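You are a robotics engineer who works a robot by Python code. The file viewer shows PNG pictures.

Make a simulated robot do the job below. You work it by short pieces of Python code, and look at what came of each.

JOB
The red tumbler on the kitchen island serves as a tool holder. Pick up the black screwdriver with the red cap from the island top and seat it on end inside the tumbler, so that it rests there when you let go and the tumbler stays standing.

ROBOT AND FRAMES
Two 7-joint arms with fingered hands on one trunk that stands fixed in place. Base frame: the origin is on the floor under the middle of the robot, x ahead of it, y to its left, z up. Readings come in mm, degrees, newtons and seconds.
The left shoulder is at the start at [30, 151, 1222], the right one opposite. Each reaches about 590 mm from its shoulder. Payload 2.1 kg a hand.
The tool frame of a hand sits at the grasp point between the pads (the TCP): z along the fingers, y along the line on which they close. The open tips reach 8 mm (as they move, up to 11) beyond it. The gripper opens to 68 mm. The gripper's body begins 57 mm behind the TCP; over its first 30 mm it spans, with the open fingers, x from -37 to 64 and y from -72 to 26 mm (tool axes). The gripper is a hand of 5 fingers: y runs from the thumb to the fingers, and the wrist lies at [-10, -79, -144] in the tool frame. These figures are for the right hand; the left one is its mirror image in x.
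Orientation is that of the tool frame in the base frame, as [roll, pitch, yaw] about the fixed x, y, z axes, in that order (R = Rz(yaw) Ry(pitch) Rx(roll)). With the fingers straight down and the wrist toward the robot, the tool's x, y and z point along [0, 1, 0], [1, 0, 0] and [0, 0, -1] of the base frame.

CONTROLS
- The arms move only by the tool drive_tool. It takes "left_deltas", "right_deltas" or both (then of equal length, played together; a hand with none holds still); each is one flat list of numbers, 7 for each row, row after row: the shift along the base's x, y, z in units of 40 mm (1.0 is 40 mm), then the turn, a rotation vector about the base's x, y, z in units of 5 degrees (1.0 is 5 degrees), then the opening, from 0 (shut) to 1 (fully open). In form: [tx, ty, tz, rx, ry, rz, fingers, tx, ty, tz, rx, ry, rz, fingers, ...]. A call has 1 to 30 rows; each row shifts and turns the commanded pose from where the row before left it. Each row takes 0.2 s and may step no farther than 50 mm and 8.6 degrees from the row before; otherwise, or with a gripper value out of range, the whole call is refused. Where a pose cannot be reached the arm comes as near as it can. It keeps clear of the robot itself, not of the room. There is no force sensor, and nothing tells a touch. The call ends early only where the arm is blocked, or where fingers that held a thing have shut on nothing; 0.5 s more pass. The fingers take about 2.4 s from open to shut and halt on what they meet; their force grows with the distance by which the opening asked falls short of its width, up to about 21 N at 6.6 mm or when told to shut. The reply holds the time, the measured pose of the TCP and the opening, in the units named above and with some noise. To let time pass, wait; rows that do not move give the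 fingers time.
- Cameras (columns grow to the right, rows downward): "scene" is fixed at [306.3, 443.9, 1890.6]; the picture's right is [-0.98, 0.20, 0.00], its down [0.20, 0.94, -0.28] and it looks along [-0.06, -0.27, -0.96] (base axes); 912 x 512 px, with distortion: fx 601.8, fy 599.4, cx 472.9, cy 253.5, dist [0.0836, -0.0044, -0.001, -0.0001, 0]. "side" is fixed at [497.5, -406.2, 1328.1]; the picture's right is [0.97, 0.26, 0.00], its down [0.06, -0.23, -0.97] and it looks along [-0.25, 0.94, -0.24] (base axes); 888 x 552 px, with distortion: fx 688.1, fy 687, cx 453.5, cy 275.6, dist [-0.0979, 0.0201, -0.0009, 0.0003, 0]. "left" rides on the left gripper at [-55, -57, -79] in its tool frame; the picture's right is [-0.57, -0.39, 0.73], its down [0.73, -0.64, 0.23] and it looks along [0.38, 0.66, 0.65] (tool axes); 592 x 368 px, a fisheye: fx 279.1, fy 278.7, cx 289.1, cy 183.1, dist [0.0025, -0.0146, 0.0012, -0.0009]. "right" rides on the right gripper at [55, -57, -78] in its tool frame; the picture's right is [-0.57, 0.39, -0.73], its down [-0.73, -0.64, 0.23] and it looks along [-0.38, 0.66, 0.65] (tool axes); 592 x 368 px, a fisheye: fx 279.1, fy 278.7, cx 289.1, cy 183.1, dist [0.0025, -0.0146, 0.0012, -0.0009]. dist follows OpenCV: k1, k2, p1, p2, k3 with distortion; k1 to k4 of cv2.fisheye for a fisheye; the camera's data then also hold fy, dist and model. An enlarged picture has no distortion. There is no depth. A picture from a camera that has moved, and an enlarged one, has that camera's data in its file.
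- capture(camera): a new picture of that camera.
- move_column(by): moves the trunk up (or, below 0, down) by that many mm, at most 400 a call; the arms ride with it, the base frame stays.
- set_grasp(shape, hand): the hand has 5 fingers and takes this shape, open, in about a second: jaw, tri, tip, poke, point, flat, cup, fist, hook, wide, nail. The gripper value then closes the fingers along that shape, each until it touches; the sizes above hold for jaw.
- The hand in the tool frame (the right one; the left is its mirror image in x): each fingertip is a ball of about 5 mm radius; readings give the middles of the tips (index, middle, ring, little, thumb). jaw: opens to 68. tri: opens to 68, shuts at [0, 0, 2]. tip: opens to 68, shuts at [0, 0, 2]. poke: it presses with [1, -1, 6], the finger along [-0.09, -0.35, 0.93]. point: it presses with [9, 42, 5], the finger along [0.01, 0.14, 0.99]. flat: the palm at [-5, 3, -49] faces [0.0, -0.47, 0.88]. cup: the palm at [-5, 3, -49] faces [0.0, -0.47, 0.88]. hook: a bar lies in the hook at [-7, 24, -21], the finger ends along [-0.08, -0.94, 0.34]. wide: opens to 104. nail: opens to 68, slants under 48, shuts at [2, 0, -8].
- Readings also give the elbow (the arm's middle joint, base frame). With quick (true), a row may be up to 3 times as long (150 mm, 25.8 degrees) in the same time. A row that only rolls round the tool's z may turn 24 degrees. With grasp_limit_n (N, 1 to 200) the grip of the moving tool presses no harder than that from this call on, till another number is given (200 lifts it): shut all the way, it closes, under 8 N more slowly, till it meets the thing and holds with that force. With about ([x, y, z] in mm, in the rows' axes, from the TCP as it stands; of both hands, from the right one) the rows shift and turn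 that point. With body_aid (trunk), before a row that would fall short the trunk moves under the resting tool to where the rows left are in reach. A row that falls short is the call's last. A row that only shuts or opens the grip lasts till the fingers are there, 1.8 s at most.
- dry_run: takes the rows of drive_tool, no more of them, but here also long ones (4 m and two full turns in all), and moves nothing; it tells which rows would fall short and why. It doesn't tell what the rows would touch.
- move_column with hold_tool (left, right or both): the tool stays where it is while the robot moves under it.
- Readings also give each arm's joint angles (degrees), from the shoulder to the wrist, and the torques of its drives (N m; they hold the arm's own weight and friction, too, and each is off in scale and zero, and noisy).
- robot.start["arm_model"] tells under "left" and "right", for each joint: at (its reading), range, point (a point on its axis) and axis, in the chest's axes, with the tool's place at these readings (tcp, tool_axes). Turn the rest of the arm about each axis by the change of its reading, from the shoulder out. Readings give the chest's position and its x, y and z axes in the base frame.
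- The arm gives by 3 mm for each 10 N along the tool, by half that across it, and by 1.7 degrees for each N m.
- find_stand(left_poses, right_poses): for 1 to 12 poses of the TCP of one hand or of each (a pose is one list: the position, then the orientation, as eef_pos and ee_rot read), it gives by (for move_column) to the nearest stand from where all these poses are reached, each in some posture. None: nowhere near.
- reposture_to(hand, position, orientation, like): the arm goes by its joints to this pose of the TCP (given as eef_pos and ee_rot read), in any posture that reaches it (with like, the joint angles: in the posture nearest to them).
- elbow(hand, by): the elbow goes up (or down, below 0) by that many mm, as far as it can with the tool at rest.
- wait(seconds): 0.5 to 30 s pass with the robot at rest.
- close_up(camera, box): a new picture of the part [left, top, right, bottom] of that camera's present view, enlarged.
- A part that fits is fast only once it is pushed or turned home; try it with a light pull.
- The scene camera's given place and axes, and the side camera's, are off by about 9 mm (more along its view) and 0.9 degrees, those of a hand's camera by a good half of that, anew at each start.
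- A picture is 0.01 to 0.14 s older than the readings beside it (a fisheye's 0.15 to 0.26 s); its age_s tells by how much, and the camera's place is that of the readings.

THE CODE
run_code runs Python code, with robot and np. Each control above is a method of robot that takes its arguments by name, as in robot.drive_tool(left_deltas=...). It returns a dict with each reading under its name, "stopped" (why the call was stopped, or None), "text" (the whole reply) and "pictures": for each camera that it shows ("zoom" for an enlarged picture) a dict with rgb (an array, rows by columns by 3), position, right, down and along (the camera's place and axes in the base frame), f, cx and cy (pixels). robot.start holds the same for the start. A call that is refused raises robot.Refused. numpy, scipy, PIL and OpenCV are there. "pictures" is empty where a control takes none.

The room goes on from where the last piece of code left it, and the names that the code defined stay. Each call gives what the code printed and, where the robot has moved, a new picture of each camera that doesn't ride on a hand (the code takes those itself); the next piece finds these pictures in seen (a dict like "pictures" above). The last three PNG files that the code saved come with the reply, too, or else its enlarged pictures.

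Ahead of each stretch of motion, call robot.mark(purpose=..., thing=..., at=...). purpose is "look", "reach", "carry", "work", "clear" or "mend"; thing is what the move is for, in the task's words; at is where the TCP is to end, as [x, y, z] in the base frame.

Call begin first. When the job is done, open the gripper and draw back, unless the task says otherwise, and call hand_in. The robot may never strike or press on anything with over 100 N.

Request:
begin()

```text
The code runs in /workdir/runs/start0.
clock: 0.0
left_eef_pos: [283.1, 305.7, 1259.0]
left_ee_rot: [180.0, 0.0, 90.0]
left_gripper_width: 67.6
left_shape: jaw
left_fingertips: [[-4.0, 37.4, 1.3], [7.0, 39.3, 3.1], [17.8, 39.4, -0.4], [27.8, 37.7, -11.7], [-0.5, -39.5, 0.4]]
left_joint angles: [11.7, 102.4, 30.2, 104.8, 101.0, -88.9, 20.7]
left_joint torques: [2.36, 4.82, 2.21, -0.55, -0.06, 0.16, -0.04]
left_elbow: [42.5, 360.8, 1284.9]
right_eef_pos: [298.4, 38.6, 1293.3]
right_ee_rot: [-180.0, 0.1, 89.9]
right_gripper_width: 67.7
right_shape: jaw
right_fingertips: [[3.9, 38.0, 1.7], [-6.8, 38.3, 3.2], [-17.9, 39.6, -0.5], [-27.1, 35.9, -12.3], [0.2, -39.2, 1.1]]
right_joint angles: [133.1, 9.9, -79.2, 89.4, -86.5, 101.4, -99.9]
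right_joint torques: [4.24, 0.85, 2.15, -1.81, -0.17, -0.04, -0.02]
right_elbow: [190.3, -163.2, 1368.7]
trunk travel left (down, up): [-462.0, 442.0]
chest position: [13.5, 2.8, 1223.0]
chest axes: [[0.999, -0.0001, -0.0457], [0.0, 1.0, -0.0021], [0.0457, 0.0021, 0.999]]
at 0 s; pictures: scene, side
```

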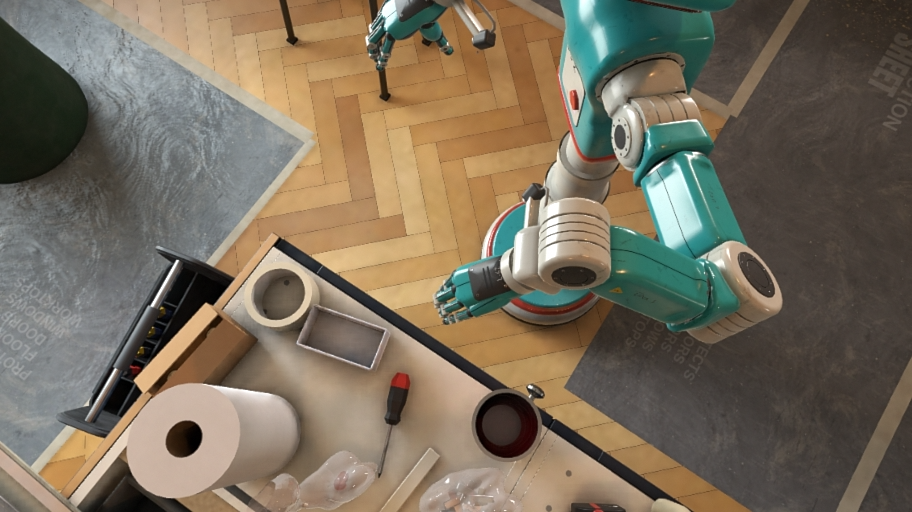

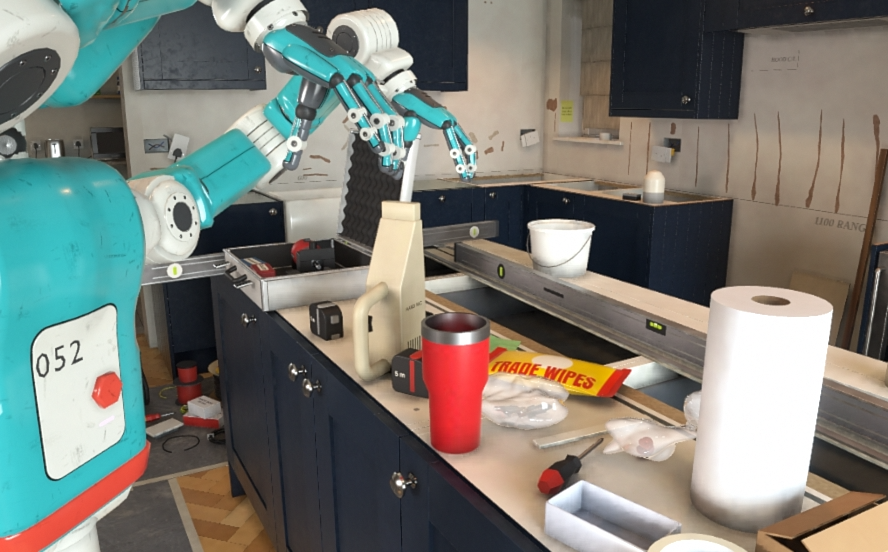

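```python
import numpy as np, cv2, json
from PIL import Image
print(robot.start.keys())
for k,v in robot.start['pictures'].items():
    print(k,{a:(b if a!='rgb' else b.shape) for a,b in v.items()})
print(robot.start['arm_model'])
z1=robot.close_up(camera='scene',box=[340,350,570,500])
print(z1['text'])
z2=robot.close_up(camera='side',box=[400,290,660,520])
print(z2['text'])
for z in (z1,z2):
    print({a:(b if a!='rgb' else b.shape) for a,b in z['pictures']['zoom'].items()})
```

```text
dict_keys(['stopped', 'text', 'clock', 'left_eef_pos', 'left_ee_rot', 'left_gripper_width', 'left_shape', 'left_fingertips', 'left_joint angles', 'left_joint torques', 'left_elbow', 'right_eef_pos', 'right_ee_rot', 'right_gripper_width', 'right_shape', 'right_fingertips', 'right_joint angles', 'right_joint torques', 'right_elbow', 'trunk travel left (down, up)', 'chest position', 'chest axes', 'pictures', 'arm_model'])
scene {'position': array([ 306.3,  443.9, 1890.6]), 'right': array([-0.979 ,  0.2037,  0.    ]), 'down': array([ 0.1956,  0.94  , -0.2796]), 'along': array([-0.057 , -0.2737, -0.9601]), 'f': 601.8, 'cx': 472.9, 'cy': 253.5, 'fy': 599.4, 'dist': array([ 0.0836, -0.0044, -0.001 , -0.0001,  0.    ]), 'model': 'radial', 'age_s': 0.097, 'rgb': (512, 912, 3)}
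right {'position': array([ 241.8,   95.2, 1371.4]), 'right': array([ 0.388 , -0.5648,  0.7283]), 'down': array([-0.6408, -0.7333, -0.2273]), 'along': array([ 0.6625, -0.3785, -0.6465]), 'f': 279.1, 'cx': 289.1, 'cy': 183.1, 'fy': 278.7, 'dist': array([ 0.0025, -0.0146,  0.0012, -0.0009]), 'model': 'fisheye', 'age_s': 0.179, 'rgb': (368, 592, 3)}
left {'position': array([ 224.8,  250. , 1336.5]), 'right': array([-0.3884, -0.5683, -0.7254]), 'down': array([-0.6412,  0.732 , -0.2302]), 'along': array([ 0.6619,  0.3756, -0.6487]), 'f': 279.1, 'cx': 289.1, 'cy': 183.1, 'fy': 278.7, 'dist': array([ 0.0025, -0.0146,  0.0012, -0.0009]), 'model': 'fisheye', 'age_s': 0.208, 'rgb': (368, 592, 3)}
side {'position': array([ 497.5, -406.2, 1328.1]), 'right': array([0.9667, 0.2558, 0.    ]), 'down': array([ 0.062 , -0.2342, -0.9702]), 'along': array([-0.2482,  0.9379, -0.2423]), 'f': 688.1, 'cx': 453.5, 'cy': 275.6, 'fy': 687.0, 'dist': array([-0.0979,  0.0201, -0.0009,  0.0003,  0.    ]), 'model': 'radial', 'age_s': 0.106, 'rgb': (552, 888, 3)}
{'left': {'at': [11.69, 102.4, 30.23, 104.8, 100.96, -88.94, 20.69], 'range': [[-66.0, 170.0], [-23.0, 147.0], [-147.0, 147.0], [2.0, 144.0], [-164.0, 164.0], [-115.0, 115.0], [-172.0, 172.0]], 'point': [[16.3, 89.1, 0.3], [16.3, 148.3, 0.4], [13.4, 212.3, 14.3], [25.5, 358.7, 63.5], [76.4, 359.1, 110.5], [176.6, 310.4, 190.4], [211.8, 310.5, 148.1]], 'axis': [[0.0001, -1.0, -0.0021], [0.9786, -0.0003, 0.2055], [0.0442, -0.9762, -0.2122], [0.6661, 0.1871, -0.722], [-0.7312, 0.3551, -0.5825], [-0.2713, -0.9348, -0.2293], [-0.6394, -0.003, 0.7688]], 'slides': [False, False, False, False, False, False, False], 'tcp': [262.7, 301.0, 50.5], 'tool_axes': [[-0.0004, 1.0, 0.0036], [0.9988, 0.0002, 0.048], [0.048, 0.0036, -0.9988]]}, 'right': {'at': [133.14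, 9.94, -79.23, 89.36, -86.5, 101.41, -99.86], 'range': [[-66.0, 170.0], [-23.0, 147.0], [-147.0, 147.0], [2.0, 144.0], [-164.0, 164.0], [-115.0, 115.0], [-172.0, 172.0]], 'point': [[16.3, -94.2, -0.1], [16.3, -153.4, -0.2], [63.3, -164.8, 44.1], [172.7, -166.8, 153.8], [191.1, -109.3, 187.7], [191.5, 23.0, 223.6], [226.6, 23.1, 181.3]], 'axis': [[0.0001, -1.0, -0.0021], [0.686, 0.0016, -0.7276], [0.7167, -0.1739, 0.6753], [-0.6974, -0.1856, 0.6923], [0.003, 0.9651, 0.2618], [-0.7579, 0.173, -0.629], [0.6388, 0.0017, -0.7693]], 'slides': [False, False, False, False, False, False, False], 'tcp': [277.4, 33.3, 83.7], 'tool_axes': [[0.0004, 1.0, 0.0025], [0.9989, -0.0005, 0.0472], [0.0472, 0.0025, -0.9989]]}}
3.47 times; it has an f, cx and cy of its own
2.33 times; it has an f, cx and cy of its own
{'position': array([ 306.3,  443.9, 1890.6]), 'right': array([-0.979 ,  0.2037,  0.    ]), 'down': array([ 0.1956,  0.94  , -0.2796]), 'along': array([-0.057 , -0.2737, -0.9601]), 'f': 2087.6, 'cx': 517.2, 'cy': -334.2, 'age_s': 0.097, 'rgb': (514, 912, 3)}
{'position': array([ 497.5, -406.2, 1328.1]), 'right': array([0.9667, 0.2558, 0.    ]), 'down': array([ 0.062 , -0.2342, -0.9702]), 'along': array([-0.2482,  0.9379, -0.2423]), 'f': 1602.4, 'cx': 261.3, 'cy': -33.7, 'age_s': 0.106, 'rgb': (549, 888, 3)}
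at 0 s; pictures: 002_zoom.png, 003_zoom.png
```

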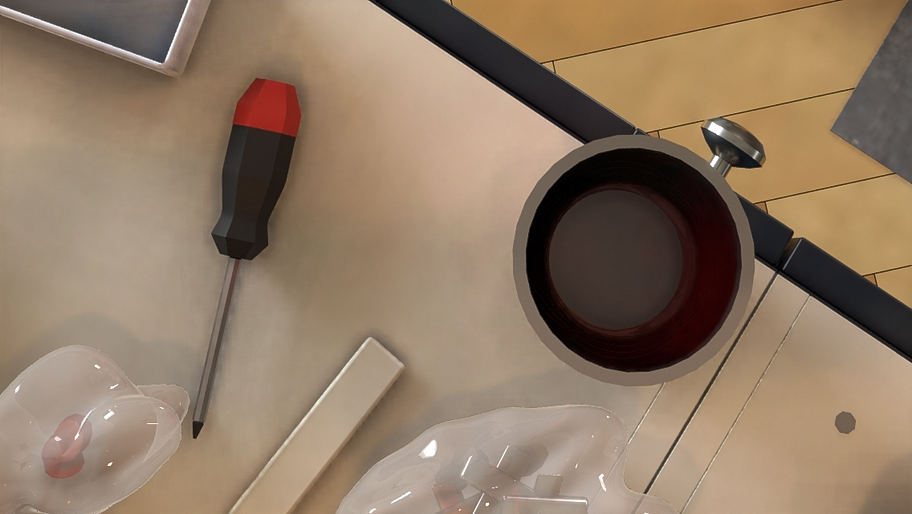

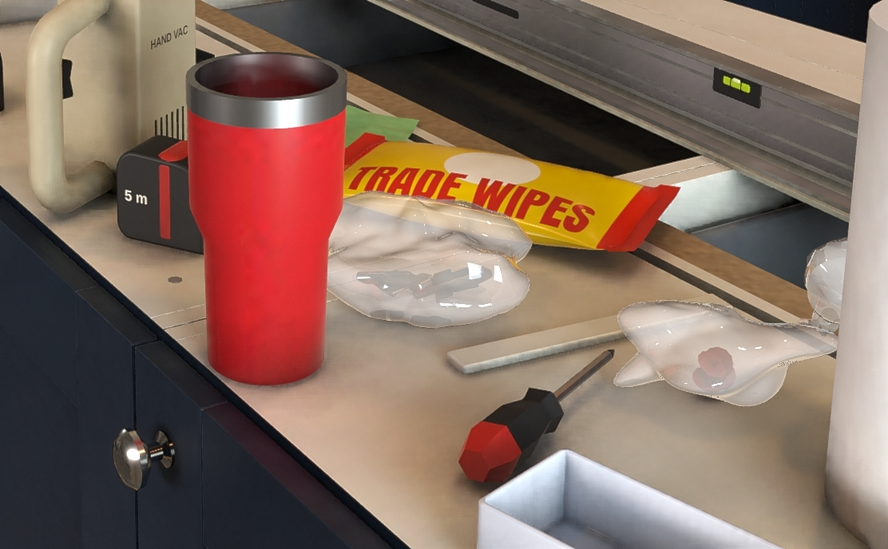

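```python
def ray(c,u,v):
    if 'model' in c and c.get('model')=='fisheye':
        K=np.array([[c['f'],0,c['cx']],[0,c['fy'],c['cy']],[0,0,1]])
        x,y=cv2.fisheye.undistortPoints(np.array([[[u,v]]],float),K,np.array(c['dist'],float))[0,0]
    elif 'model' in c:
        K=np.array([[c['f'],0,c['cx']],[0,c['fy'],c['cy']],[0,0,1]])
        x,y=cv2.undistortPoints(np.array([[[u,v]]],float),K,np.array(c['dist'],float))[0,0]
    else:
        x=(u-c['cx'])/c['f'];y=(v-c['cy'])/c['f']
    d=c['right']*x+c['down']*y+c['along']
    return np.array(c['position'],float),d/np.linalg.norm(d)
def proj(c,P):
    P=np.atleast_2d(np.array(P,float))-c['position']
    Q=np.stack([P@c['right'],P@c['down'],P@c['along']],1)
    if c.get('model')=='fisheye':
        K=np.array([[c['f'],0,c['cx']],[0,c['fy'],c['cy']],[0,0,1]])
        r=np.hypot(Q[:,0],Q[:,1]);th=np.arctan2(r,Q[:,2]);k=c['dist']
        td=th*(1+k[0]*th**2+k[1]*th**4+k[2]*th**6+k[3]*th**8)
        return np.stack([c['cx']+c['f']*td*Q[:,0]/r,c['cy']+c['fy']*td*Q[:,1]/r],1)
    if 'model' in c:
        K=np.array([[c['f'],0,c['cx']],[0,c['fy'],c['cy']],[0,0,1]])
        return cv2.projectPoints(Q,np.zeros(3),np.zeros(3),K,np.array(c['dist'],float))[0][:,0]
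    return np.stack([c['cx']+c['f']*Q[:,0]/Q[:,2],c['cy']+c['f']*Q[:,1]/Q[:,2]],1)
def tri(*rs):
    A=np.zeros((3,3));b=np.zeros(3)
    for o,d in rs:
        M=np.eye(3)-np.outer(d,d);A+=M;b+=M@o
    p=np.linalg.solve(A,b)
    return p,[np.linalg.norm(np.cross(p-o,d)) for o,d in rs]
def onz(r,z):
    o,d=r;return o+d*(z-o[2])/d[2]
np.set_printoptions(precision=1,suppress=True,linewidth=160)
A=z1['pictures']['zoom'];B=z2['pictures']['zoom']
for n,a,b in [('cap',(277,82),(477,465)),('tip',(196,438),(613,351)),('junc',(235,258),(553,399)),('rim',(633,260),(267,75)),('bot',(615,259),(266,360)),('stick1',(371,338),(463,366)),('stick2',(405,366),(447,353)),('box',(172,70),(566,451)),('dot',(845,422),(175,280)),('knob',(735,141),(128,459))]:
    print(n,*tri(ray(A,*a),ray(B,*b)))
for h in ('left','right'):
    c=robot.capture(camera=h)['pictures'][h]
    Image.fromarray(c['rgb']).resize((1184,736),Image.LANCZOS).save(f'{h}0.png')
```

```text
cap [408.3 335.6 877.9] [np.float64(7.715332409544872), np.float64(7.715332409544877)]
tip [471.2 485.3 875. ] [np.float64(6.328303104285366), np.float64(6.328303104285121)]
junc [441.  411.1 879.3] [np.float64(7.371015157190171), np.float64(7.371015157190207)]
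rim [ 267.5  449.7 1042.2] [np.float64(6.739142426775959), np.float64(6.739142426775879)]
bot [266.7 448.5 861.2] [np.float64(7.367948507744074), np.float64(7.367948507744034)]
stick1 [385.5 459.3 867.3] [np.float64(6.587537908999851), np.float64(6.587537908999862)]
stick2 [373.  474.9 866.3] [np.float64(7.2543229313292885), np.float64(7.2543229313293045)]
box [453.5 322.3 900.3] [np.float64(7.78589647870344), np.float64(7.785896478703584)]
dot [178.3 541.7 861.4] [np.float64(7.862474544953802), np.float64(7.8624745449536295)]
knob [192.3 405.3 808.3] [np.float64(7.397466803774233), np.float64(7.397466803774153)]
at 0 s; pictures: left0.png, right0.png
```

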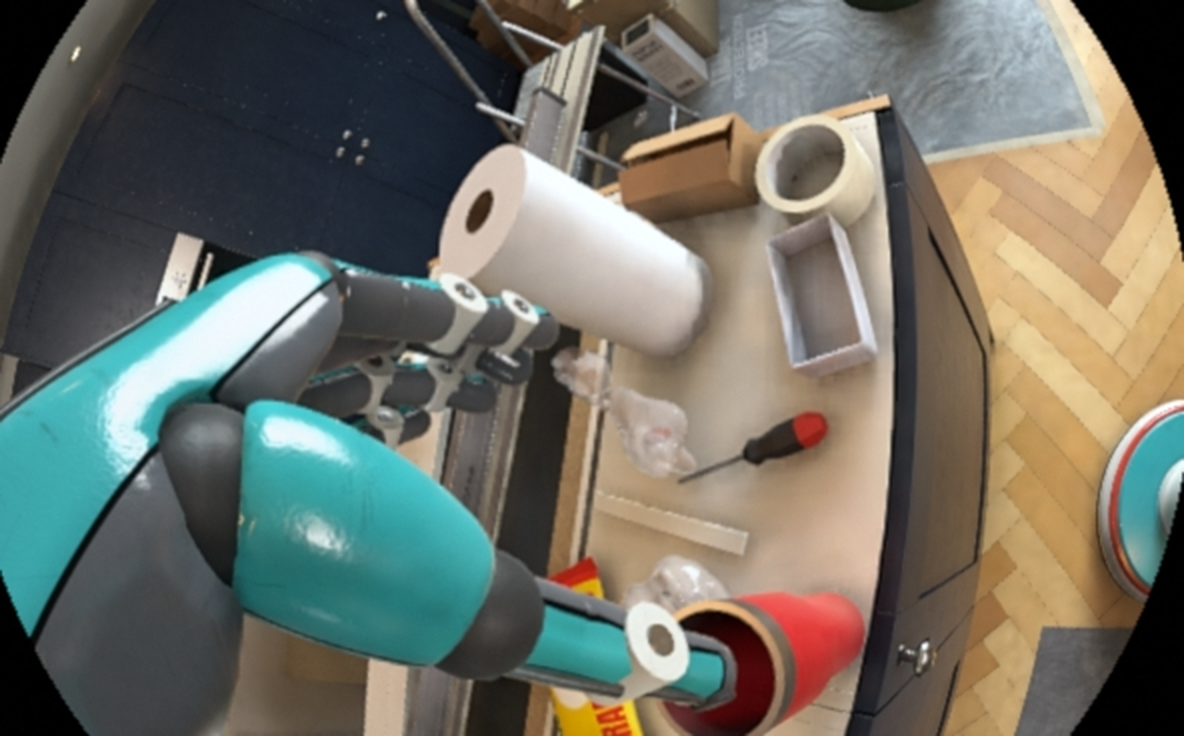

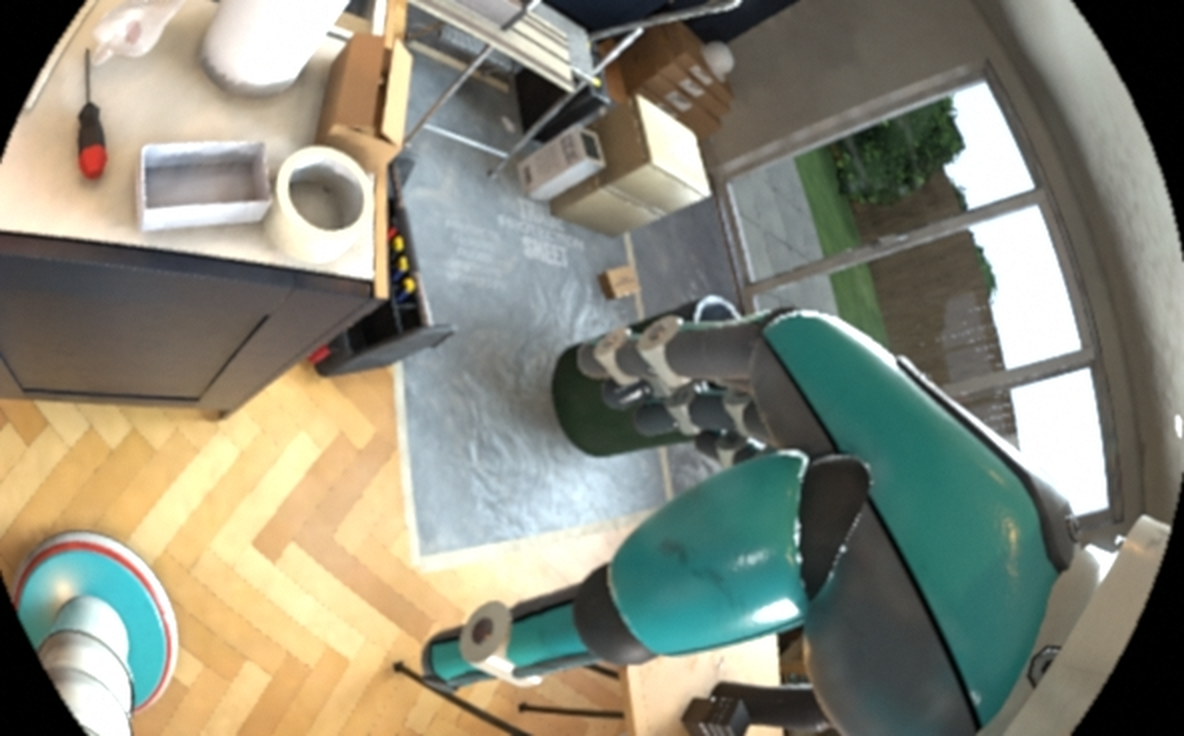

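```python
z3=robot.close_up(camera='left',box=[310,150,480,368])
C=z3['pictures']['zoom']
z4=robot.close_up(camera='right',box=[10,10,150,125])
D=z4['pictures']['zoom']
for z in (z3,z4):
    print(z['text'],{a:(b if a!='rgb' else b.shape) for a,b in z['pictures']['zoom'].items()})
Image.fromarray(C['rgb']).resize((C['rgb'].shape[1]*2,C['rgb'].shape[0]*2),Image.LANCZOS).save('C.png')
Image.fromarray(D['rgb']).resize((D['rgb'].shape[1]*2,D['rgb'].shape[0]*2),Image.LANCZOS).save('D.png')
```

```text
1.86 times; it has an f, cx and cy of its own {'position': array([ 224.8,  250. , 1336.5]), 'right': array([-0.4, -0.6, -0.7]), 'down': array([-0.6,  0.7, -0.2]), 'along': array([ 0.7,  0.4, -0.6]), 'f': 518.2, 'cx': 9.2, 'cy': 73.8, 'age_s': 0.208, 'rgb': (592, 592, 3)}
1.11 times; it has an f, cx and cy of its own {'position': array([ 241.8,   95.2, 1371.4]), 'right': array([ 0.4, -0.6,  0.7]), 'down': array([-0.6, -0.7, -0.2]), 'along': array([ 0.7, -0.4, -0.6]), 'f': 309.5, 'cx': 663.5, 'cy': 663.5, 'age_s': 0.179, 'rgb': (592, 592, 3)}
at 0 s; pictures: C.png, D.png
```

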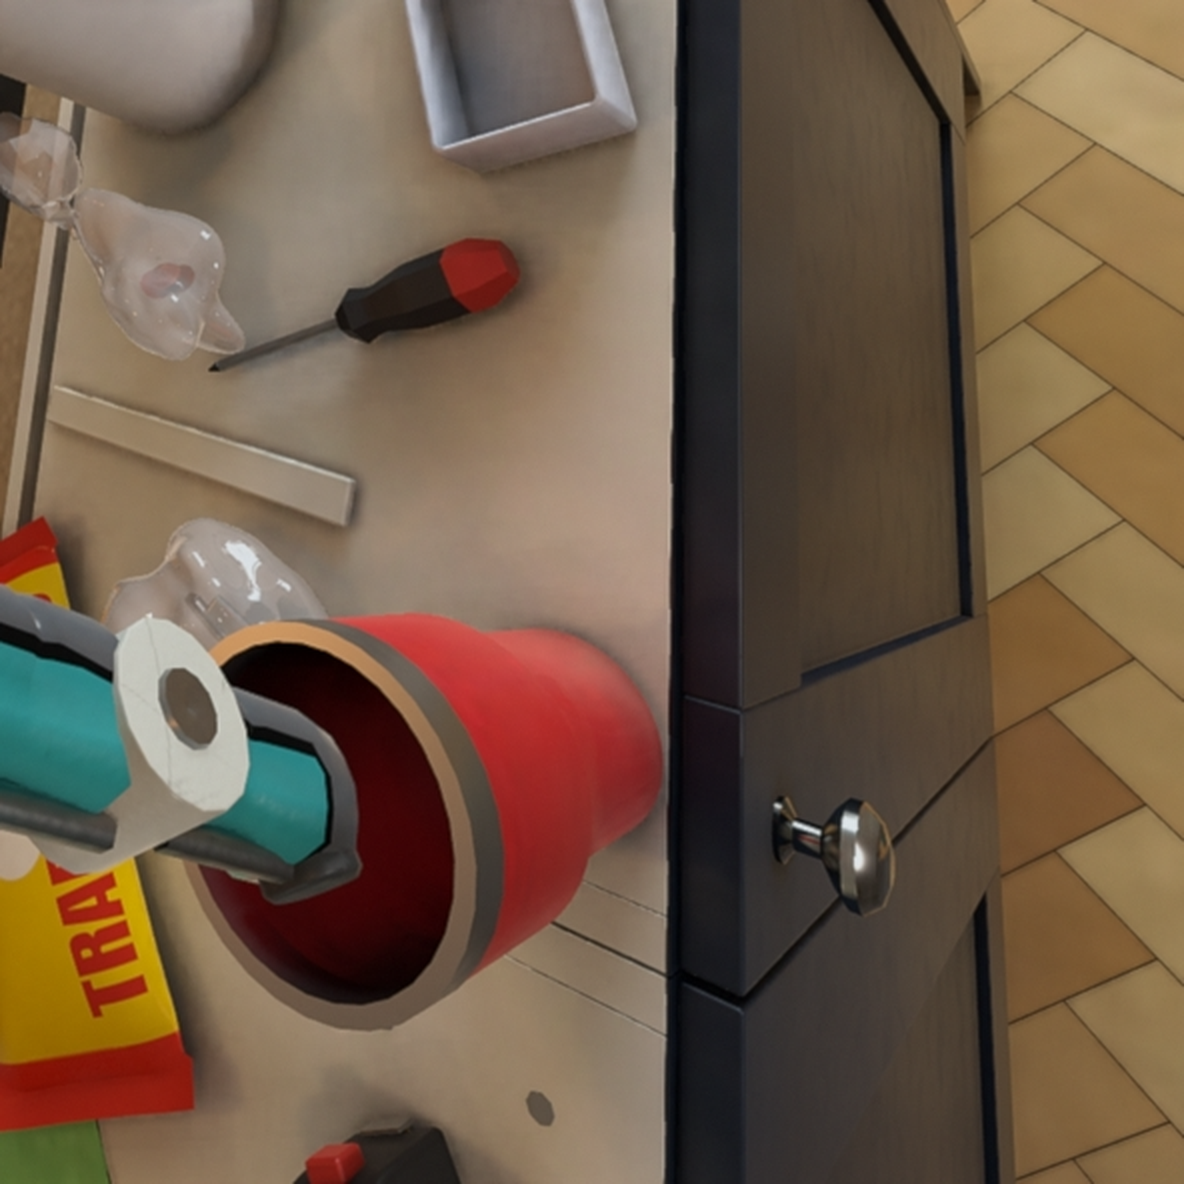

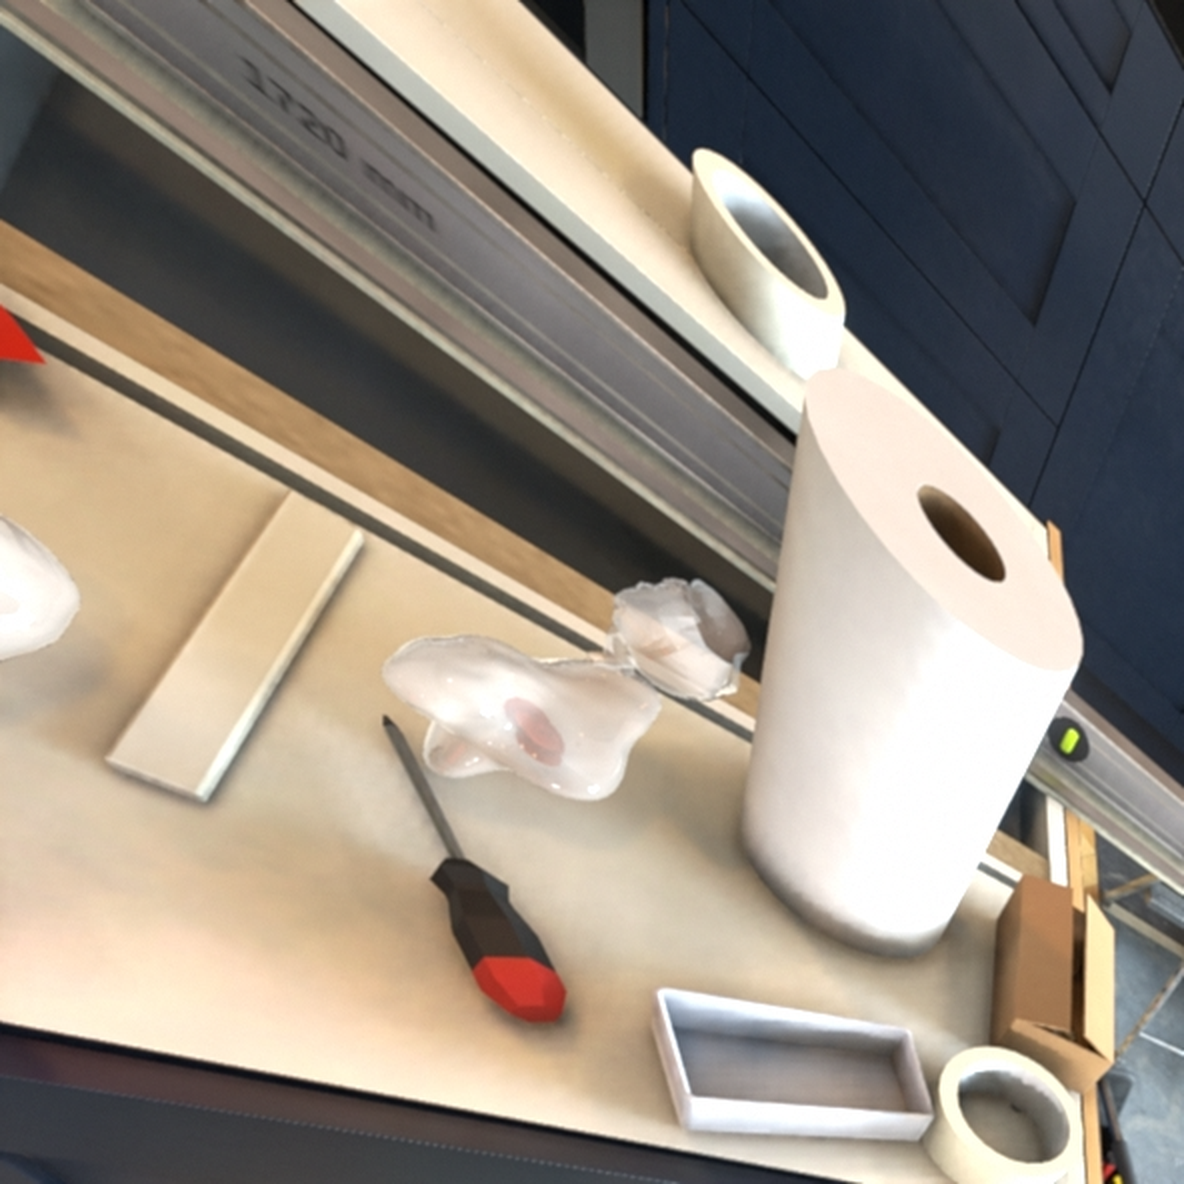

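```python
from scipy.spatial.transform import Rotation as Rot
from scipy.optimize import least_squares
S=robot.start['pictures']
def h(u,v): return ((u+.5)/2-.5,(v+.5)/2-.5)
obs={
'tip':[('scene',A,(196,438)),('side',B,(613,351)),('left',C,h(209,370)),('right',D,h(384,716))],
'cap':[('scene',A,(277,82)),('side',B,(477,465)),('left',C,h(510,266)),('right',D,h(540,1005))],
'junc':[('scene',A,(235,258)),('side',B,(551,401)),('left',C,h(343,320))],
'stick1':[('scene',A,(371,338)),('side',B,(463,366)),('left',C,h(353,480)),('right',D,h(203,795))],
'stick2':[('scene',A,(405,366)),('side',B,(447,353)),('left',C,h(346,524)),('right',D,h(107,759))],
'box':[('scene',A,(172,72)),('side',B,(566,451)),('left',C,h(437,152)),('right',D,h(660,991))],
'box2':[('scene',S['scene'],(387,329)),('side',B,(480,501)),('left',C,h(600,106)),('right',D,h(693,1100))],
'dot':[('scene',A,(845,422)),('side',B,(175,280)),('left',C,h(540,1108))],
'roll':[('scene',S['scene'],(184,439)),('side',S['side'],(771,300)),('left',S['left'],h(480,211)),('right',D,h(961,533))],
'knob':[('scene',A,(735,141)),('side',B,(130,459)),('left',C,h(862,857))],
'rim':[('scene',A,(633,260)),('side',B,(267,75))],
'bot':[('scene',A,(615,259)),('side',B,(266,360))],
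}
cams=['scene','side','left','right']
def adj(c,p):
    R=Rot.from_rotvec(np.radians(p[3:6])).as_matrix()
    M=np.stack([c['right'],c['down'],c['along']],1)
    M2=M@R
    d=dict(c);d['position']=c['position']+M@p[:3];d['right'],d['down'],d['along']=M2.T
    return d
def BA(obs,known={}):
    names=list(obs)
    x0=np.concatenate([np.zeros(24)]+[known[n][0] if n in known else tri(*[ray(c,*uv) for _,c,uv in obs[n]])[0] for n in names])
    sig=np.array([[5,5,8,.52,.52,.52]]*2+[[3,3,4.5,.3,.3,.3]]*2).ravel()
    def f(x):
        r=list(x[:24]/sig)
        for i,n in enumerate(names):
            P=x[24+3*i:27+3*i]
            if n in known: r+=list((P-known[n][0])/known[n][1])
            for cn,c,uv in obs[n]:
                k=cams.index(cn);o,d=ray(adj(c,x[6*k:6*k+6]),*uv)
                r+=list(np.cross(P-o,d)/0.8)
        return np.array(r)
    s=least_squares(f,x0,loss='soft_l1',f_scale=2)
    cov=np.linalg.inv(s.jac.T@s.jac);sd=np.sqrt(np.diag(cov))
    print('cost',s.cost);print(np.round(s.x[:24].reshape(4,6),2).tolist())
    pts={n:s.x[24+3*i:27+3*i] for i,n in enumerate(names)}
    for i,n in enumerate(names):
        print(n,pts[n],sd[24+3*i:27+3*i],[round(float(np.linalg.norm(np.cross(pts[n]-ray(adj(c,s.x[6*cams.index(cn):][:6]),*uv)[0],ray(adj(c,s.x[6*cams.index(cn):][:6]),*uv)[1]))),1) for cn,c,uv in obs[n]])
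    return dict(zip(cams,s.x[:24].reshape(4,6))),pts
cor,pts=BA(obs)
v=pts['tip']-pts['cap'];print(np.linalg.norm(v),np.degrees(np.arctan2(v[1],v[0])))
z5=robot.close_up(camera='scene',box=[360,365,430,485]);E=z5['pictures']['zoom']
z6=robot.close_up(camera='side',box=[520,425,630,505]);F=z6['pictures']['zoom']
z7=robot.close_up(camera='side',box=[250,0,500,200]);G=z7['pictures']['zoom']
```

```text
cost 33.97154521424991
[[-2.69, -0.22, 8.12, -0.16, -0.39, -0.13], [-2.96, -0.76, 0.89, 0.38, -0.17, 0.17], [0.1, 1.56, 10.25, -0.28, -0.02, -0.71], [3.2, 0.95, -4.96, -0.26, 0.01, 0.47]]
tip [470.4 483.4 884.4] [4.2 4.6 6.3] [0.3, 0.3, 0.6, 0.6]
cap [408.8 336.5 886.1] [3.7 3.6 6.1] [1.5, 0.8, 2.0, 3.1]
junc [440.2 409.7 886.5] [4.  4.  6.2] [0.3, 0.3, 0.5]
stick1 [386.  456.3 876.9] [3.8 4.4 6.4] [0.7, 0.6, 0.7, 0.4]
stick2 [373.3 471.9 876.1] [3.8 4.6 6.5] [0.1, 0.4, 0.8, 0.7]
box [454.3 321.8 907.9] [3.9 3.4 5.8] [2.2, 0.4, 1.2, 1.4]
box2 [419.6 263.3 910.5] [3.6 3.2 5.7] [0.9, 0.2, 2.2, 1.0]
dot [181.4 536.1 872.8] [3.7 5.3 6.9] [0.2, 0.2, 0.4]
roll [ 648.5  381.5 1124.3] [5.  3.5 4. ] [0.4, 0.1, 1.0, 1.1]
knob [196.1 402.3 819. ] [3.6 4.3 7.2] [0.3, 0.2, 0.2]
rim [ 269.2  446.2 1050.3] [3.2 4.1 4.9] [0.1, 0.1]
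bot [268.7 445.2 871.3] [3.5 4.4 6.6] [0.2, 0.2]
159.3078758898451 67.24025850524865
at 0 s; pictures: 008_zoom.png, 009_zoom.png, 010_zoom.png
```

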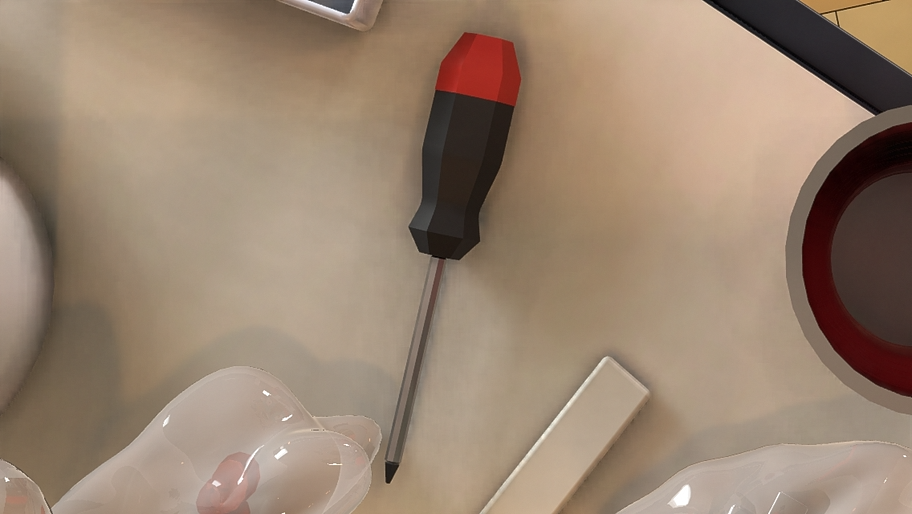

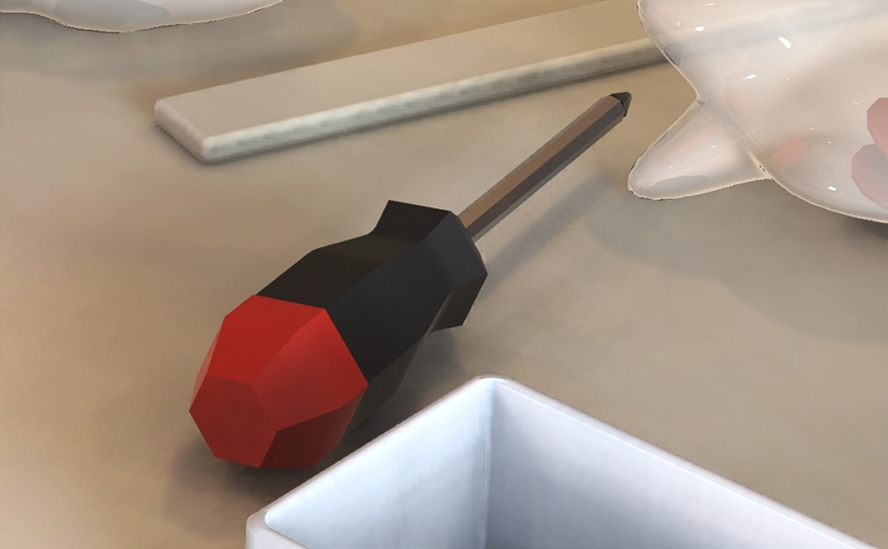

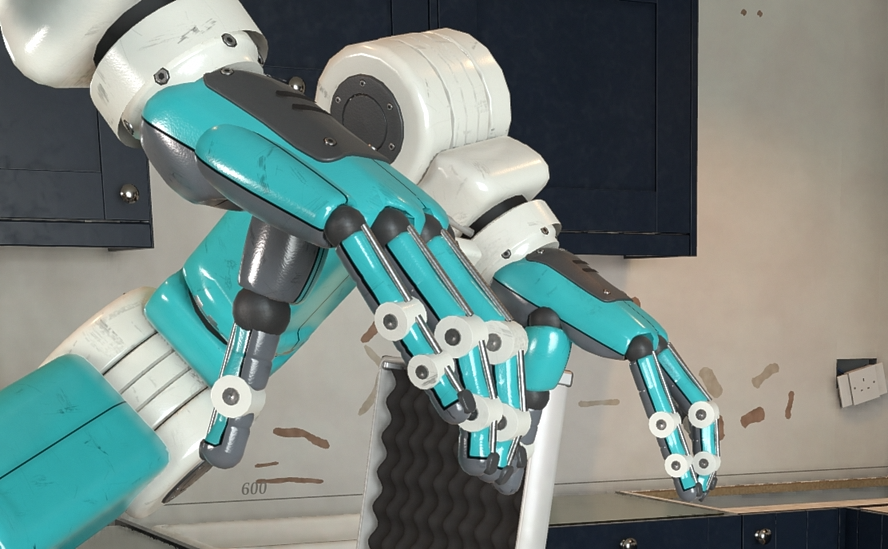

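```python
def cc(c,n): return adj(c,cor[n])
zt=872
for uv in [(371,0),(583,140),(757,257),(912,362)]:
    print('edge',onz(ray(cc(A,'scene'),*uv),zt))
for uv in [(445,0),(640,130),(800,237),(912,310)]:
    print('door',onz(ray(cc(A,'scene'),*uv),zt))
for uv in [(678,0),(667,1100)]:
    print('edgeC',onz(ray(cc(C,'left'),*h(*uv)),zt))
for uv in [(741,0),(745,990)]:
    print('doorC',onz(ray(cc(C,'left'),*h(*uv)),zt))
# handle profile
Ec=cc(E,'scene')
prof=[((464,33),(514,42)),((441,64),(521,78)),((436,91),(516,107)),((422,151),(502,166)),((423,200),(479,210)),((409,227),(480,240)),((419,252),(460,260)),((388,483),(388,483))]
c0=None
for a,b in prof:
    p,q=onz(ray(Ec,*a),885.5),onz(ray(Ec,*b),885.5)
    if c0 is None:c0=(p+q)/2
    print((p+q)/2,round(np.linalg.norm((p+q)/2-c0),1),round(np.linalg.norm(p-q),1))
Ac=cc(A,'scene')
for a,b,z in [((513,260),(754,260),1050),((526,260),(741,260),1050),((549,260),(682,260),878)]:
    print('dia',np.linalg.norm(onz(ray(Ac,*a),z)-onz(ray(Ac,*b),z)))
sd=cc(S['side'],'side')
for n,uv in [('vac base',(400,365)),('vac handle',(365,381)),('tape',(405,395))]:
    print(n,onz(ray(sd,*uv),zt))
o,d=ray(sd,401,203);print('vac top',o+d*(680-o[1])/d[1])
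H1=robot.close_up(camera='scene',box=[350,0,520,80])['pictures']['zoom']
H2=robot.close_up(camera='scene',box=[420,175,630,335])['pictures']['zoom']
```

```text
edge [358.6 304.4 872. ]
edge [272.2 389.3 872. ]
edge [203.9 457.5 872. ]
edge [145.  516.9 872. ]
door [323.6 311.5 872. ]
door [244.8 390.2 872. ]
door [182.2 452.8 872. ]
door [139.2 494.8 872. ]
edgeC [447.4 216.2 872. ]
edgeC [169.8 491.7 872. ]
doorC [429.4 203.4 872. ]
doorC [184.8 445.8 872. ]
[408.9 335.  885.5] 0.0 19.2
[414.  346.6 885.5] 12.6 30.6
[417.5 356.4 885.5] 23.0 30.7
[426.2 376.7 885.5] 45.1 30.4
[433.  392.4 885.5] 62.1 21.2
[437.  401.9 885.5] 72.5 26.8
[440.1 409.4 885.5] 80.6 15.5
[471.1 483.3 885.5] 160.7 0.0
dia 92.41952028338555
dia 82.44894780031015
dia 61.542328490676795
vac base [ 92.1 714.  872. ]
vac handle [ 58.8 625.7 872. ]
tape [145.3 586.5 872. ]
vac top [ 112.9  680.  1175.8]
at 0 s; pictures: 011_zoom.png, 012_zoom.png
```

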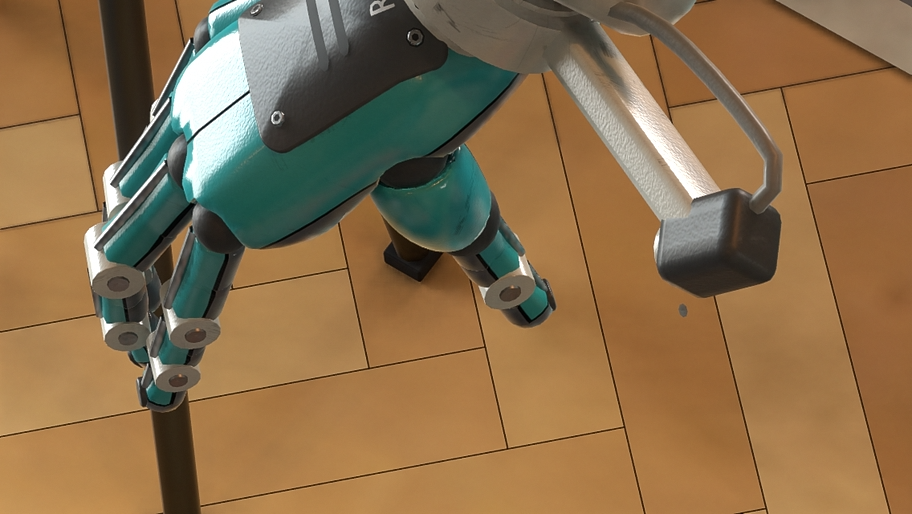

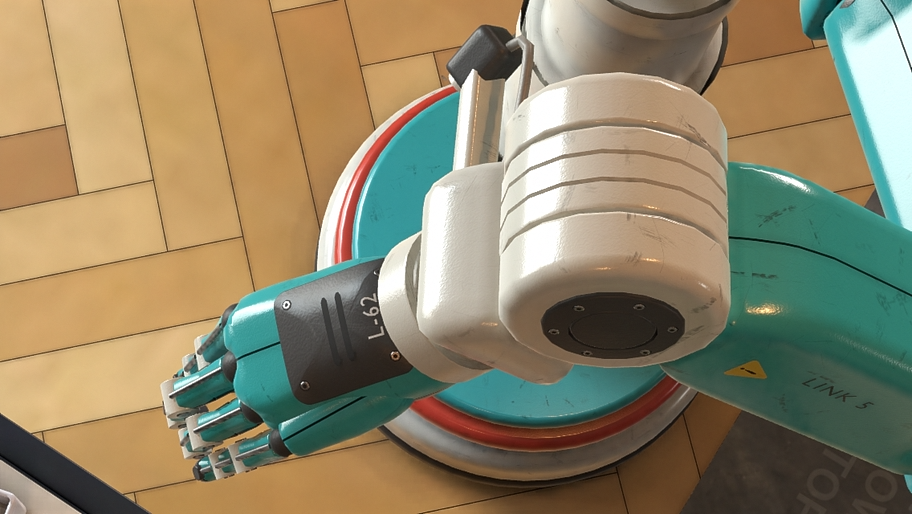

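```python
st=robot.start
def Rm(rpy): return Rot.from_euler('xyz',rpy,degrees=True).as_matrix()
def rpy(R): return Rot.from_matrix(R).as_euler('xyz',degrees=True)
RR=Rm(st['right_ee_rot']);PR=np.array(st['right_eef_pos'])
RL=Rm(st['left_ee_rot']);PL=np.array(st['left_eef_pos'])
tR=np.array(st['right_fingertips'])@RR.T+PR;tL=np.array(st['left_fingertips'])@RL.T+PL
print(proj(cc(H1,'scene'),tR),proj(cc(G,'side'),tR),proj(cc(H2,'scene'),tL),proj(cc(G,'side'),tL),proj(cc(C,'left'),tL)*2,proj(C,tL)*2,sep='\n')
Gc=cc(G,'side')
def ony(r,y): o,d=r;return o+d*(y-o[1])/d[1]
for n,uv,x in [('lk',(345,227),-30),('lpip',(396,321),-38),('ldip',(424,373),-36),('ltip',(460,408),-27),('rk',(392,222),-18),('rpip',(453,337),-28),('thumbtip',(224,453),0),('thumb ip',(231,397),-8),('thumb mp',(262,311),0),('hypo',(205,140),-32),('wristring',(135,75),-35)]:
    print(n,RR.T@(ony(ray(Gc,*uv),PR[1]+x)-PR))
am=st['arm_model']['left']
q0=np.array(am['at']);rng=np.array(am['range']);JP=np.array(am['point']);JA=np.array(am['axis'])
def fk(q,r=st,dz=0):
    Cp=np.array(r['chest position'])+[0,0,dz];CR=np.array(r['chest axes']).T
    R=np.eye(3);t=np.zeros(3);P=[];Ax=[]
    for i in range(7):
        P.append(R@JP[i]+t);Ax.append(R@JA[i])
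        Ri=Rot.from_rotvec(JA[i]/np.linalg.norm(JA[i])*np.radians(q[i]-q0[i])).as_matrix()
        t=t+R@(JP[i]-Ri@JP[i]);R=R@Ri
    return CR@(R@np.array(am['tcp'])+t)+Cp,CR@R@np.array(am['tool_axes']).T,np.array(P)@CR.T+Cp,np.array(Ax)@CR.T
p,R,P,_=fk(q0);print(p,rpy(R),P)
def ik(p,R,qs,dz=0,w=0.02,r=st):
    def f(q):
        a,b,_,_=fk(q,r,dz)
        return np.concatenate([a-p,200*Rot.from_matrix(b@R.T).as_rotvec(),w*(q-qs)])
    s=least_squares(f,np.clip(qs,rng[:,0]+1.1,rng[:,1]-1.1),bounds=(rng[:,0]+1,rng[:,1]-1))
    return s.x,np.linalg.norm(s.fun[:6])
def Rgrasp(az,th):
    d=np.array([np.cos(np.radians(az)),np.sin(np.radians(az)),0]);n=np.array([d[1],-d[0],0]);t=np.radians(th)
    z=np.sin(t)*d+np.cos(t)*np.array([0,0,-1.]);return np.stack([np.cross(n,z),n,z],1)
for dz in (0,-60):
    q,e=ik(np.array([418,358,885.]),Rgrasp(67,55),q0,dz);print(dz,q,e,fk(q,st,dz)[2][[3,5]])
    for az in (67,90,110,130,150):
        q2,e=ik(np.array([269,446,1020.]),Rgrasp(az,-25),q,dz);q3,e3=ik(np.array([269,446,1210.]),Rgrasp(az,-30),q2,dz)
        print('  ',az,q2,round(e,1),fk(q2,st,dz)[2][[3,5]].ravel(),q3,round(e3,1))
```

```text
[[159.1 399.6]
 [150.8 359.8]
 [133.5 305. ]
 [135.2 229.5]
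 [521.8 317.2]]
[[514.5 456.1]
 [501.6 465.4]
 [490.8 453.9]
 [461.7 406.7]
 [234.6 449.9]]
[[181.6 386.1]
 [182.5 420.3]
 [187.6 450.2]
 [196.6 473.2]
 [411.1 350. ]]
[[695.4 491.2]
 [706.5 493.1]
 [712.9 481.9]
 [714.6 452. ]
 [514.6 484. ]]
[[ -60.1   83.4]
 [-102.1  143.6]
 [-169.4  197.9]
 [-284.4  245.9]
 [ 260.4  774.8]]
[[ -54.3  106. ]
 [ -92.8  161.4]
 [-154.9  212.5]
 [-260.4  258.4]
 [ 239.2  720.6]]
lk [-30.1   8.9 -53.9]
lpip [-38.   24.4 -32.3]
ldip [-36.   30.1 -20.4]
ltip [-27.   35.4 -12. ]
rk [-18.1  15.8 -55.4]
rpip [-28.   34.5 -28.6]
thumbtip [ -0.1 -42.2   1.9]
thumb ip [ -8.1 -35.  -13.1]
thumb mp [ -0.1 -29.  -34.7]
hypo [-32.2 -25.2 -74.2]
wristring [-35.2 -40.8 -88.9]
[ 278.2  303.9 1260.8] [179.9  -0.1  90. ] [[  29.8   91.9 1222.4]
 [  29.8  151.1 1222.3]
 [  27.5  215.1 1236.2]
 [  41.9  361.6 1284.5]
 [  94.9  362.1 1329.1]
 [ 198.6  313.6 1404.5]
 [ 231.9  313.6 1360.6]]
0 [ 20.7  29.5 -12.4  58.9 -18.2 -21.7  -9.3] 0.06443753889473536 [[ 113.7  253.9 1047. ]
 [ 301.2  285.8  975.7]]
   67 [  59.4   59.    33.4   13.8   35.6 -103.4  -74.2] 14.8 [ 125.6  345.5 1185.2  214.2  525.  1150.9] [ 124.6   67.6  -96.7   14.1  117.8 -114.   -50.9] 29.8
   90 [-65.   94.5  34.4  48.2 163.  -61.7 -56.6] 1.0 [  66.7  367.7 1215.   189.2  514.7 1146.7] [-32.8 110.5  28.2  22.2 151.3 -97.6 -36.7] 0.0
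   110 [ 15.6  43.   55.1  72.   52.5 -94.4 -20.2] 0.0 [  77.   315.2 1083.9  170.6  484.4 1146.2] [  53.1   68.3   28.4   62.8   62.1 -112.8   -0.2] 0.0
   130 [  9.6  35.1  57.1  89.2  43.1 -88.5   1.3] 0.0 [  64.3  294.1 1059.   163.4  448.5 1146.2] [  29.4   67.3   43.5   83.3   60.3 -106.6   23.9] 0.0
   150 [ 13.3  25.4  57.6 101.4  23.3 -88.4  16.8] 0.0 [  78.6  264.3 1040.3  168.9  412.2 1146.2] [  35.9   58.2   42.9   97.5   38.2 -114.    37.1] 0.0
-60 [ 19.8  43.6 -21.8  79.3  -4.5 -37.6  -6.7] 0.03470520327044715 [[ 101.6  294.8 1012.3]
 [ 301.2  285.8  975.7]]
   67 [-65.  105.5  36.1  29.2 163.  -89.6 -68.7] 13.2 [ 104.8  357.5 1171.4  214.7  527.2 1150.5] [ -32.8  119.9   20.2   13.8  163.  -113.4  -49.6] 45.3
   90 [  31.9   58.8   39.9   53.    62.2 -106.1  -33.7] 0.0 [  95.6  346.3 1085.4  189.7  515.7 1146.2] [ 130.6   63.3  -44.4   13.7   62.6 -114.   -29.7] 14.6
   110 [  19.2   50.1   52.7   76.    55.7 -101.8  -11.5] 0.0 [  80.5  331.5 1047.4  170.6  484.4 1146.2] [  99.    71.2  -13.5   46.7   61.4 -114.    -1.4] 0.1
   130 [ 15.5  42.1  56.3  92.9  43.5 -99.2   7.5] 0.0 [  76.9  313.3 1021.6  163.4  448.5 1146.2] [  70.2   71.    13.4   71.5   54.1 -114.    21.8] 0.0
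   150 [  19.    33.8   55.4  105.    24.3 -100.6   21.7] 0.0 [  91.9  289.8 1003.5  168.9  412.2 1146.2] [  56.9   71.4   20.    86.7   46.8 -114.    42.9] 0.0
at 0 s; pictures: none, as the robot has not moved
```

```python
obs['rthumb']=[('scene',H1,(528,308)),('side',G,(224,453))]
obs['rindex']=[('scene',H1,(163,393))]
obs['rlittle']=[('side',G,(460,408))]
obs['llittle']=[('scene',H2,(205,468))]
obs['lthumb']=[('left',C,h(285,790))]
obs['lindex']=[('side',G,(689,487))]
obs['cap']=[('scene',E,(489,37.5)),('side',F,(233,421))]
obs['tip']=[('scene',E,(388,483)),('side',F,(631,93)),('left',C,h(209,370)),('right',D,h(384,716))]
obs.pop('box2');obs.pop('box')
known={'rthumb':(tR[4],1.5),'rindex':(tR[0],1.5),'rlittle':(tR[3],1.5),'llittle':(tL[3],1.5),'lthumb':(tL[4],1.5),'lindex':(tL[0],1.5)}
cor,pts=BA(obs,known)
dv=pts['tip']-pts['cap'];az=np.degrees(np.arctan2(dv[1],dv[0]));dv[2]=0;dv/=np.linalg.norm(dv);nv=np.array([dv[1],-dv[0],0])
Pg=pts['cap']+21*dv;print(Pg,az)
zt=pts['dot'][2]
for nm,c,uv,z in [('box foot',E,(363,29),zt),('box foot',E,(281,0),zt),('box top',E,(350,21),zt+37),('box foot',A,(0,8),zt)]:
    p=onz(ray(cc(c,'scene'),*uv),z)-Pg;print(nm,round(p@nv,1),round(p@dv,1))
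from scipy.spatial.transform import Slerp,RotationSpline
from scipy.interpolate import CubicSpline,PchipInterpolator
def mkrows(poses,gr):
    rows=[]
    for (p0,R0),(p1,R1),g in zip(poses[:-1],poses[1:],gr):
        rows+=list((p1-p0)/40)+list(np.degrees(Rot.from_matrix(R1@R0.T).as_rotvec())/5)+[float(g)]
    return [float(x) for x in rows]
def ease(n):
    t=np.linspace(0,1,n+1);return 0.25*t+0.75*(3*t**2-2*t**3)
def line(p0,R0,p1,R1,n):
    sl=Slerp([0,1],Rot.from_matrix([R0,R1]))
    return [(p0+(p1-p0)*s,sl(min(s,1)).as_matrix()) for s in ease(n)]
Rg=Rgrasp(az,54)
Ppre=Pg+np.array([0,0,60])-2*nv
poses=line(PL,RL,Ppre,Rg,14)
rows=mkrows(poses,np.linspace(1,0.62,15)[1:])
print(robot.dry_run(left_deltas=rows)['text'])
```

```text
cost 13.06186509310599
[[-6.18, 1.16, 7.16, -0.21, -0.22, 0.12], [-2.19, -2.85, 0.31, 0.14, -0.04, 0.16], [-0.53, 2.01, 12.47, -0.14, -0.02, -0.6], [5.07, 0.59, -1.75, -0.1, -0.05, 0.46]]
tip [474.1 484.9 882.2] [2.3 2.8 3.8] [0.4, 0.3, 0.5, 0.6]
cap [410.8 336.2 883.1] [1.9 2.2 3.5] [0.2, 0.2]
junc [443.1 411.  884. ] [2.1 2.4 3.6] [0.1, 0.3, 0.3]
stick1 [389. 458. 874.] [2.  2.7 3.8] [0.6, 0.6, 0.4, 0.9]
stick2 [376.3 473.8 873.1] [2.  2.8 3.8] [0.4, 0.3, 0.4, 0.3]
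dot [183.6 539.3 868.9] [2.1 3.3 4.3] [0.3, 0.2, 0.5]
roll [ 651.4  381.6 1123.6] [2.5 2.  2.4] [0.2, 0.1, 0.4, 0.5]
knob [198.  404.8 815.2] [2.1 2.6 4.4] [0.1, 0.2, 0.3]
rim [ 271.7  448.2 1048. ] [1.5 2.2 2.6] [0.0, 0.0]
bot [271.  447.4 868. ] [1.9 2.7 3.9] [0.1, 0.1]
rthumb [ 258.4   38.4 1291.7] [1.  1.2 1. ] [0.1, 0.2]
rindex [ 336.3   42.4 1291.6] [1.  1.2 1.4] [0.0]
rlittle [ 335.2   11.8 1305.6] [1.2 1.5 1.1] [0.3]
llittle [ 320.3  333.8 1270.6] [1.1 1.3 1.5] [0.2]
lthumb [ 243.5  304.9 1258.4] [1.3 1.3 1.4] [0.1]
lindex [ 320.3  301.7 1258.3] [1.1 1.5 1.2] [0.2]
[419.  355.5 883.1] 66.9369181050761
box foot 50.2 -15.4
box foot 83.7 -20.0
box top 48.9 -15.4
box foot 140.7 -30.1
left hand would fall short: row 12, 13, 14 (row 12: joint 1 at its end (1 is at the shoulder); short by 9.0 mm and 1.0 degrees; another posture of the arm reaches the last pose; with body_aid the robot looks for a place from which the rows are in reach)
left fingertips at the last pose, as now bent (base frame): [[449.0, 340.0, 940.0], [453.0, 346.0, 948.0], [455.0, 350.0, 959.0], [451.0, 347.0, 974.0], [379.0, 372.0, 943.0]]
at 0 s; pictures: scene, side
```

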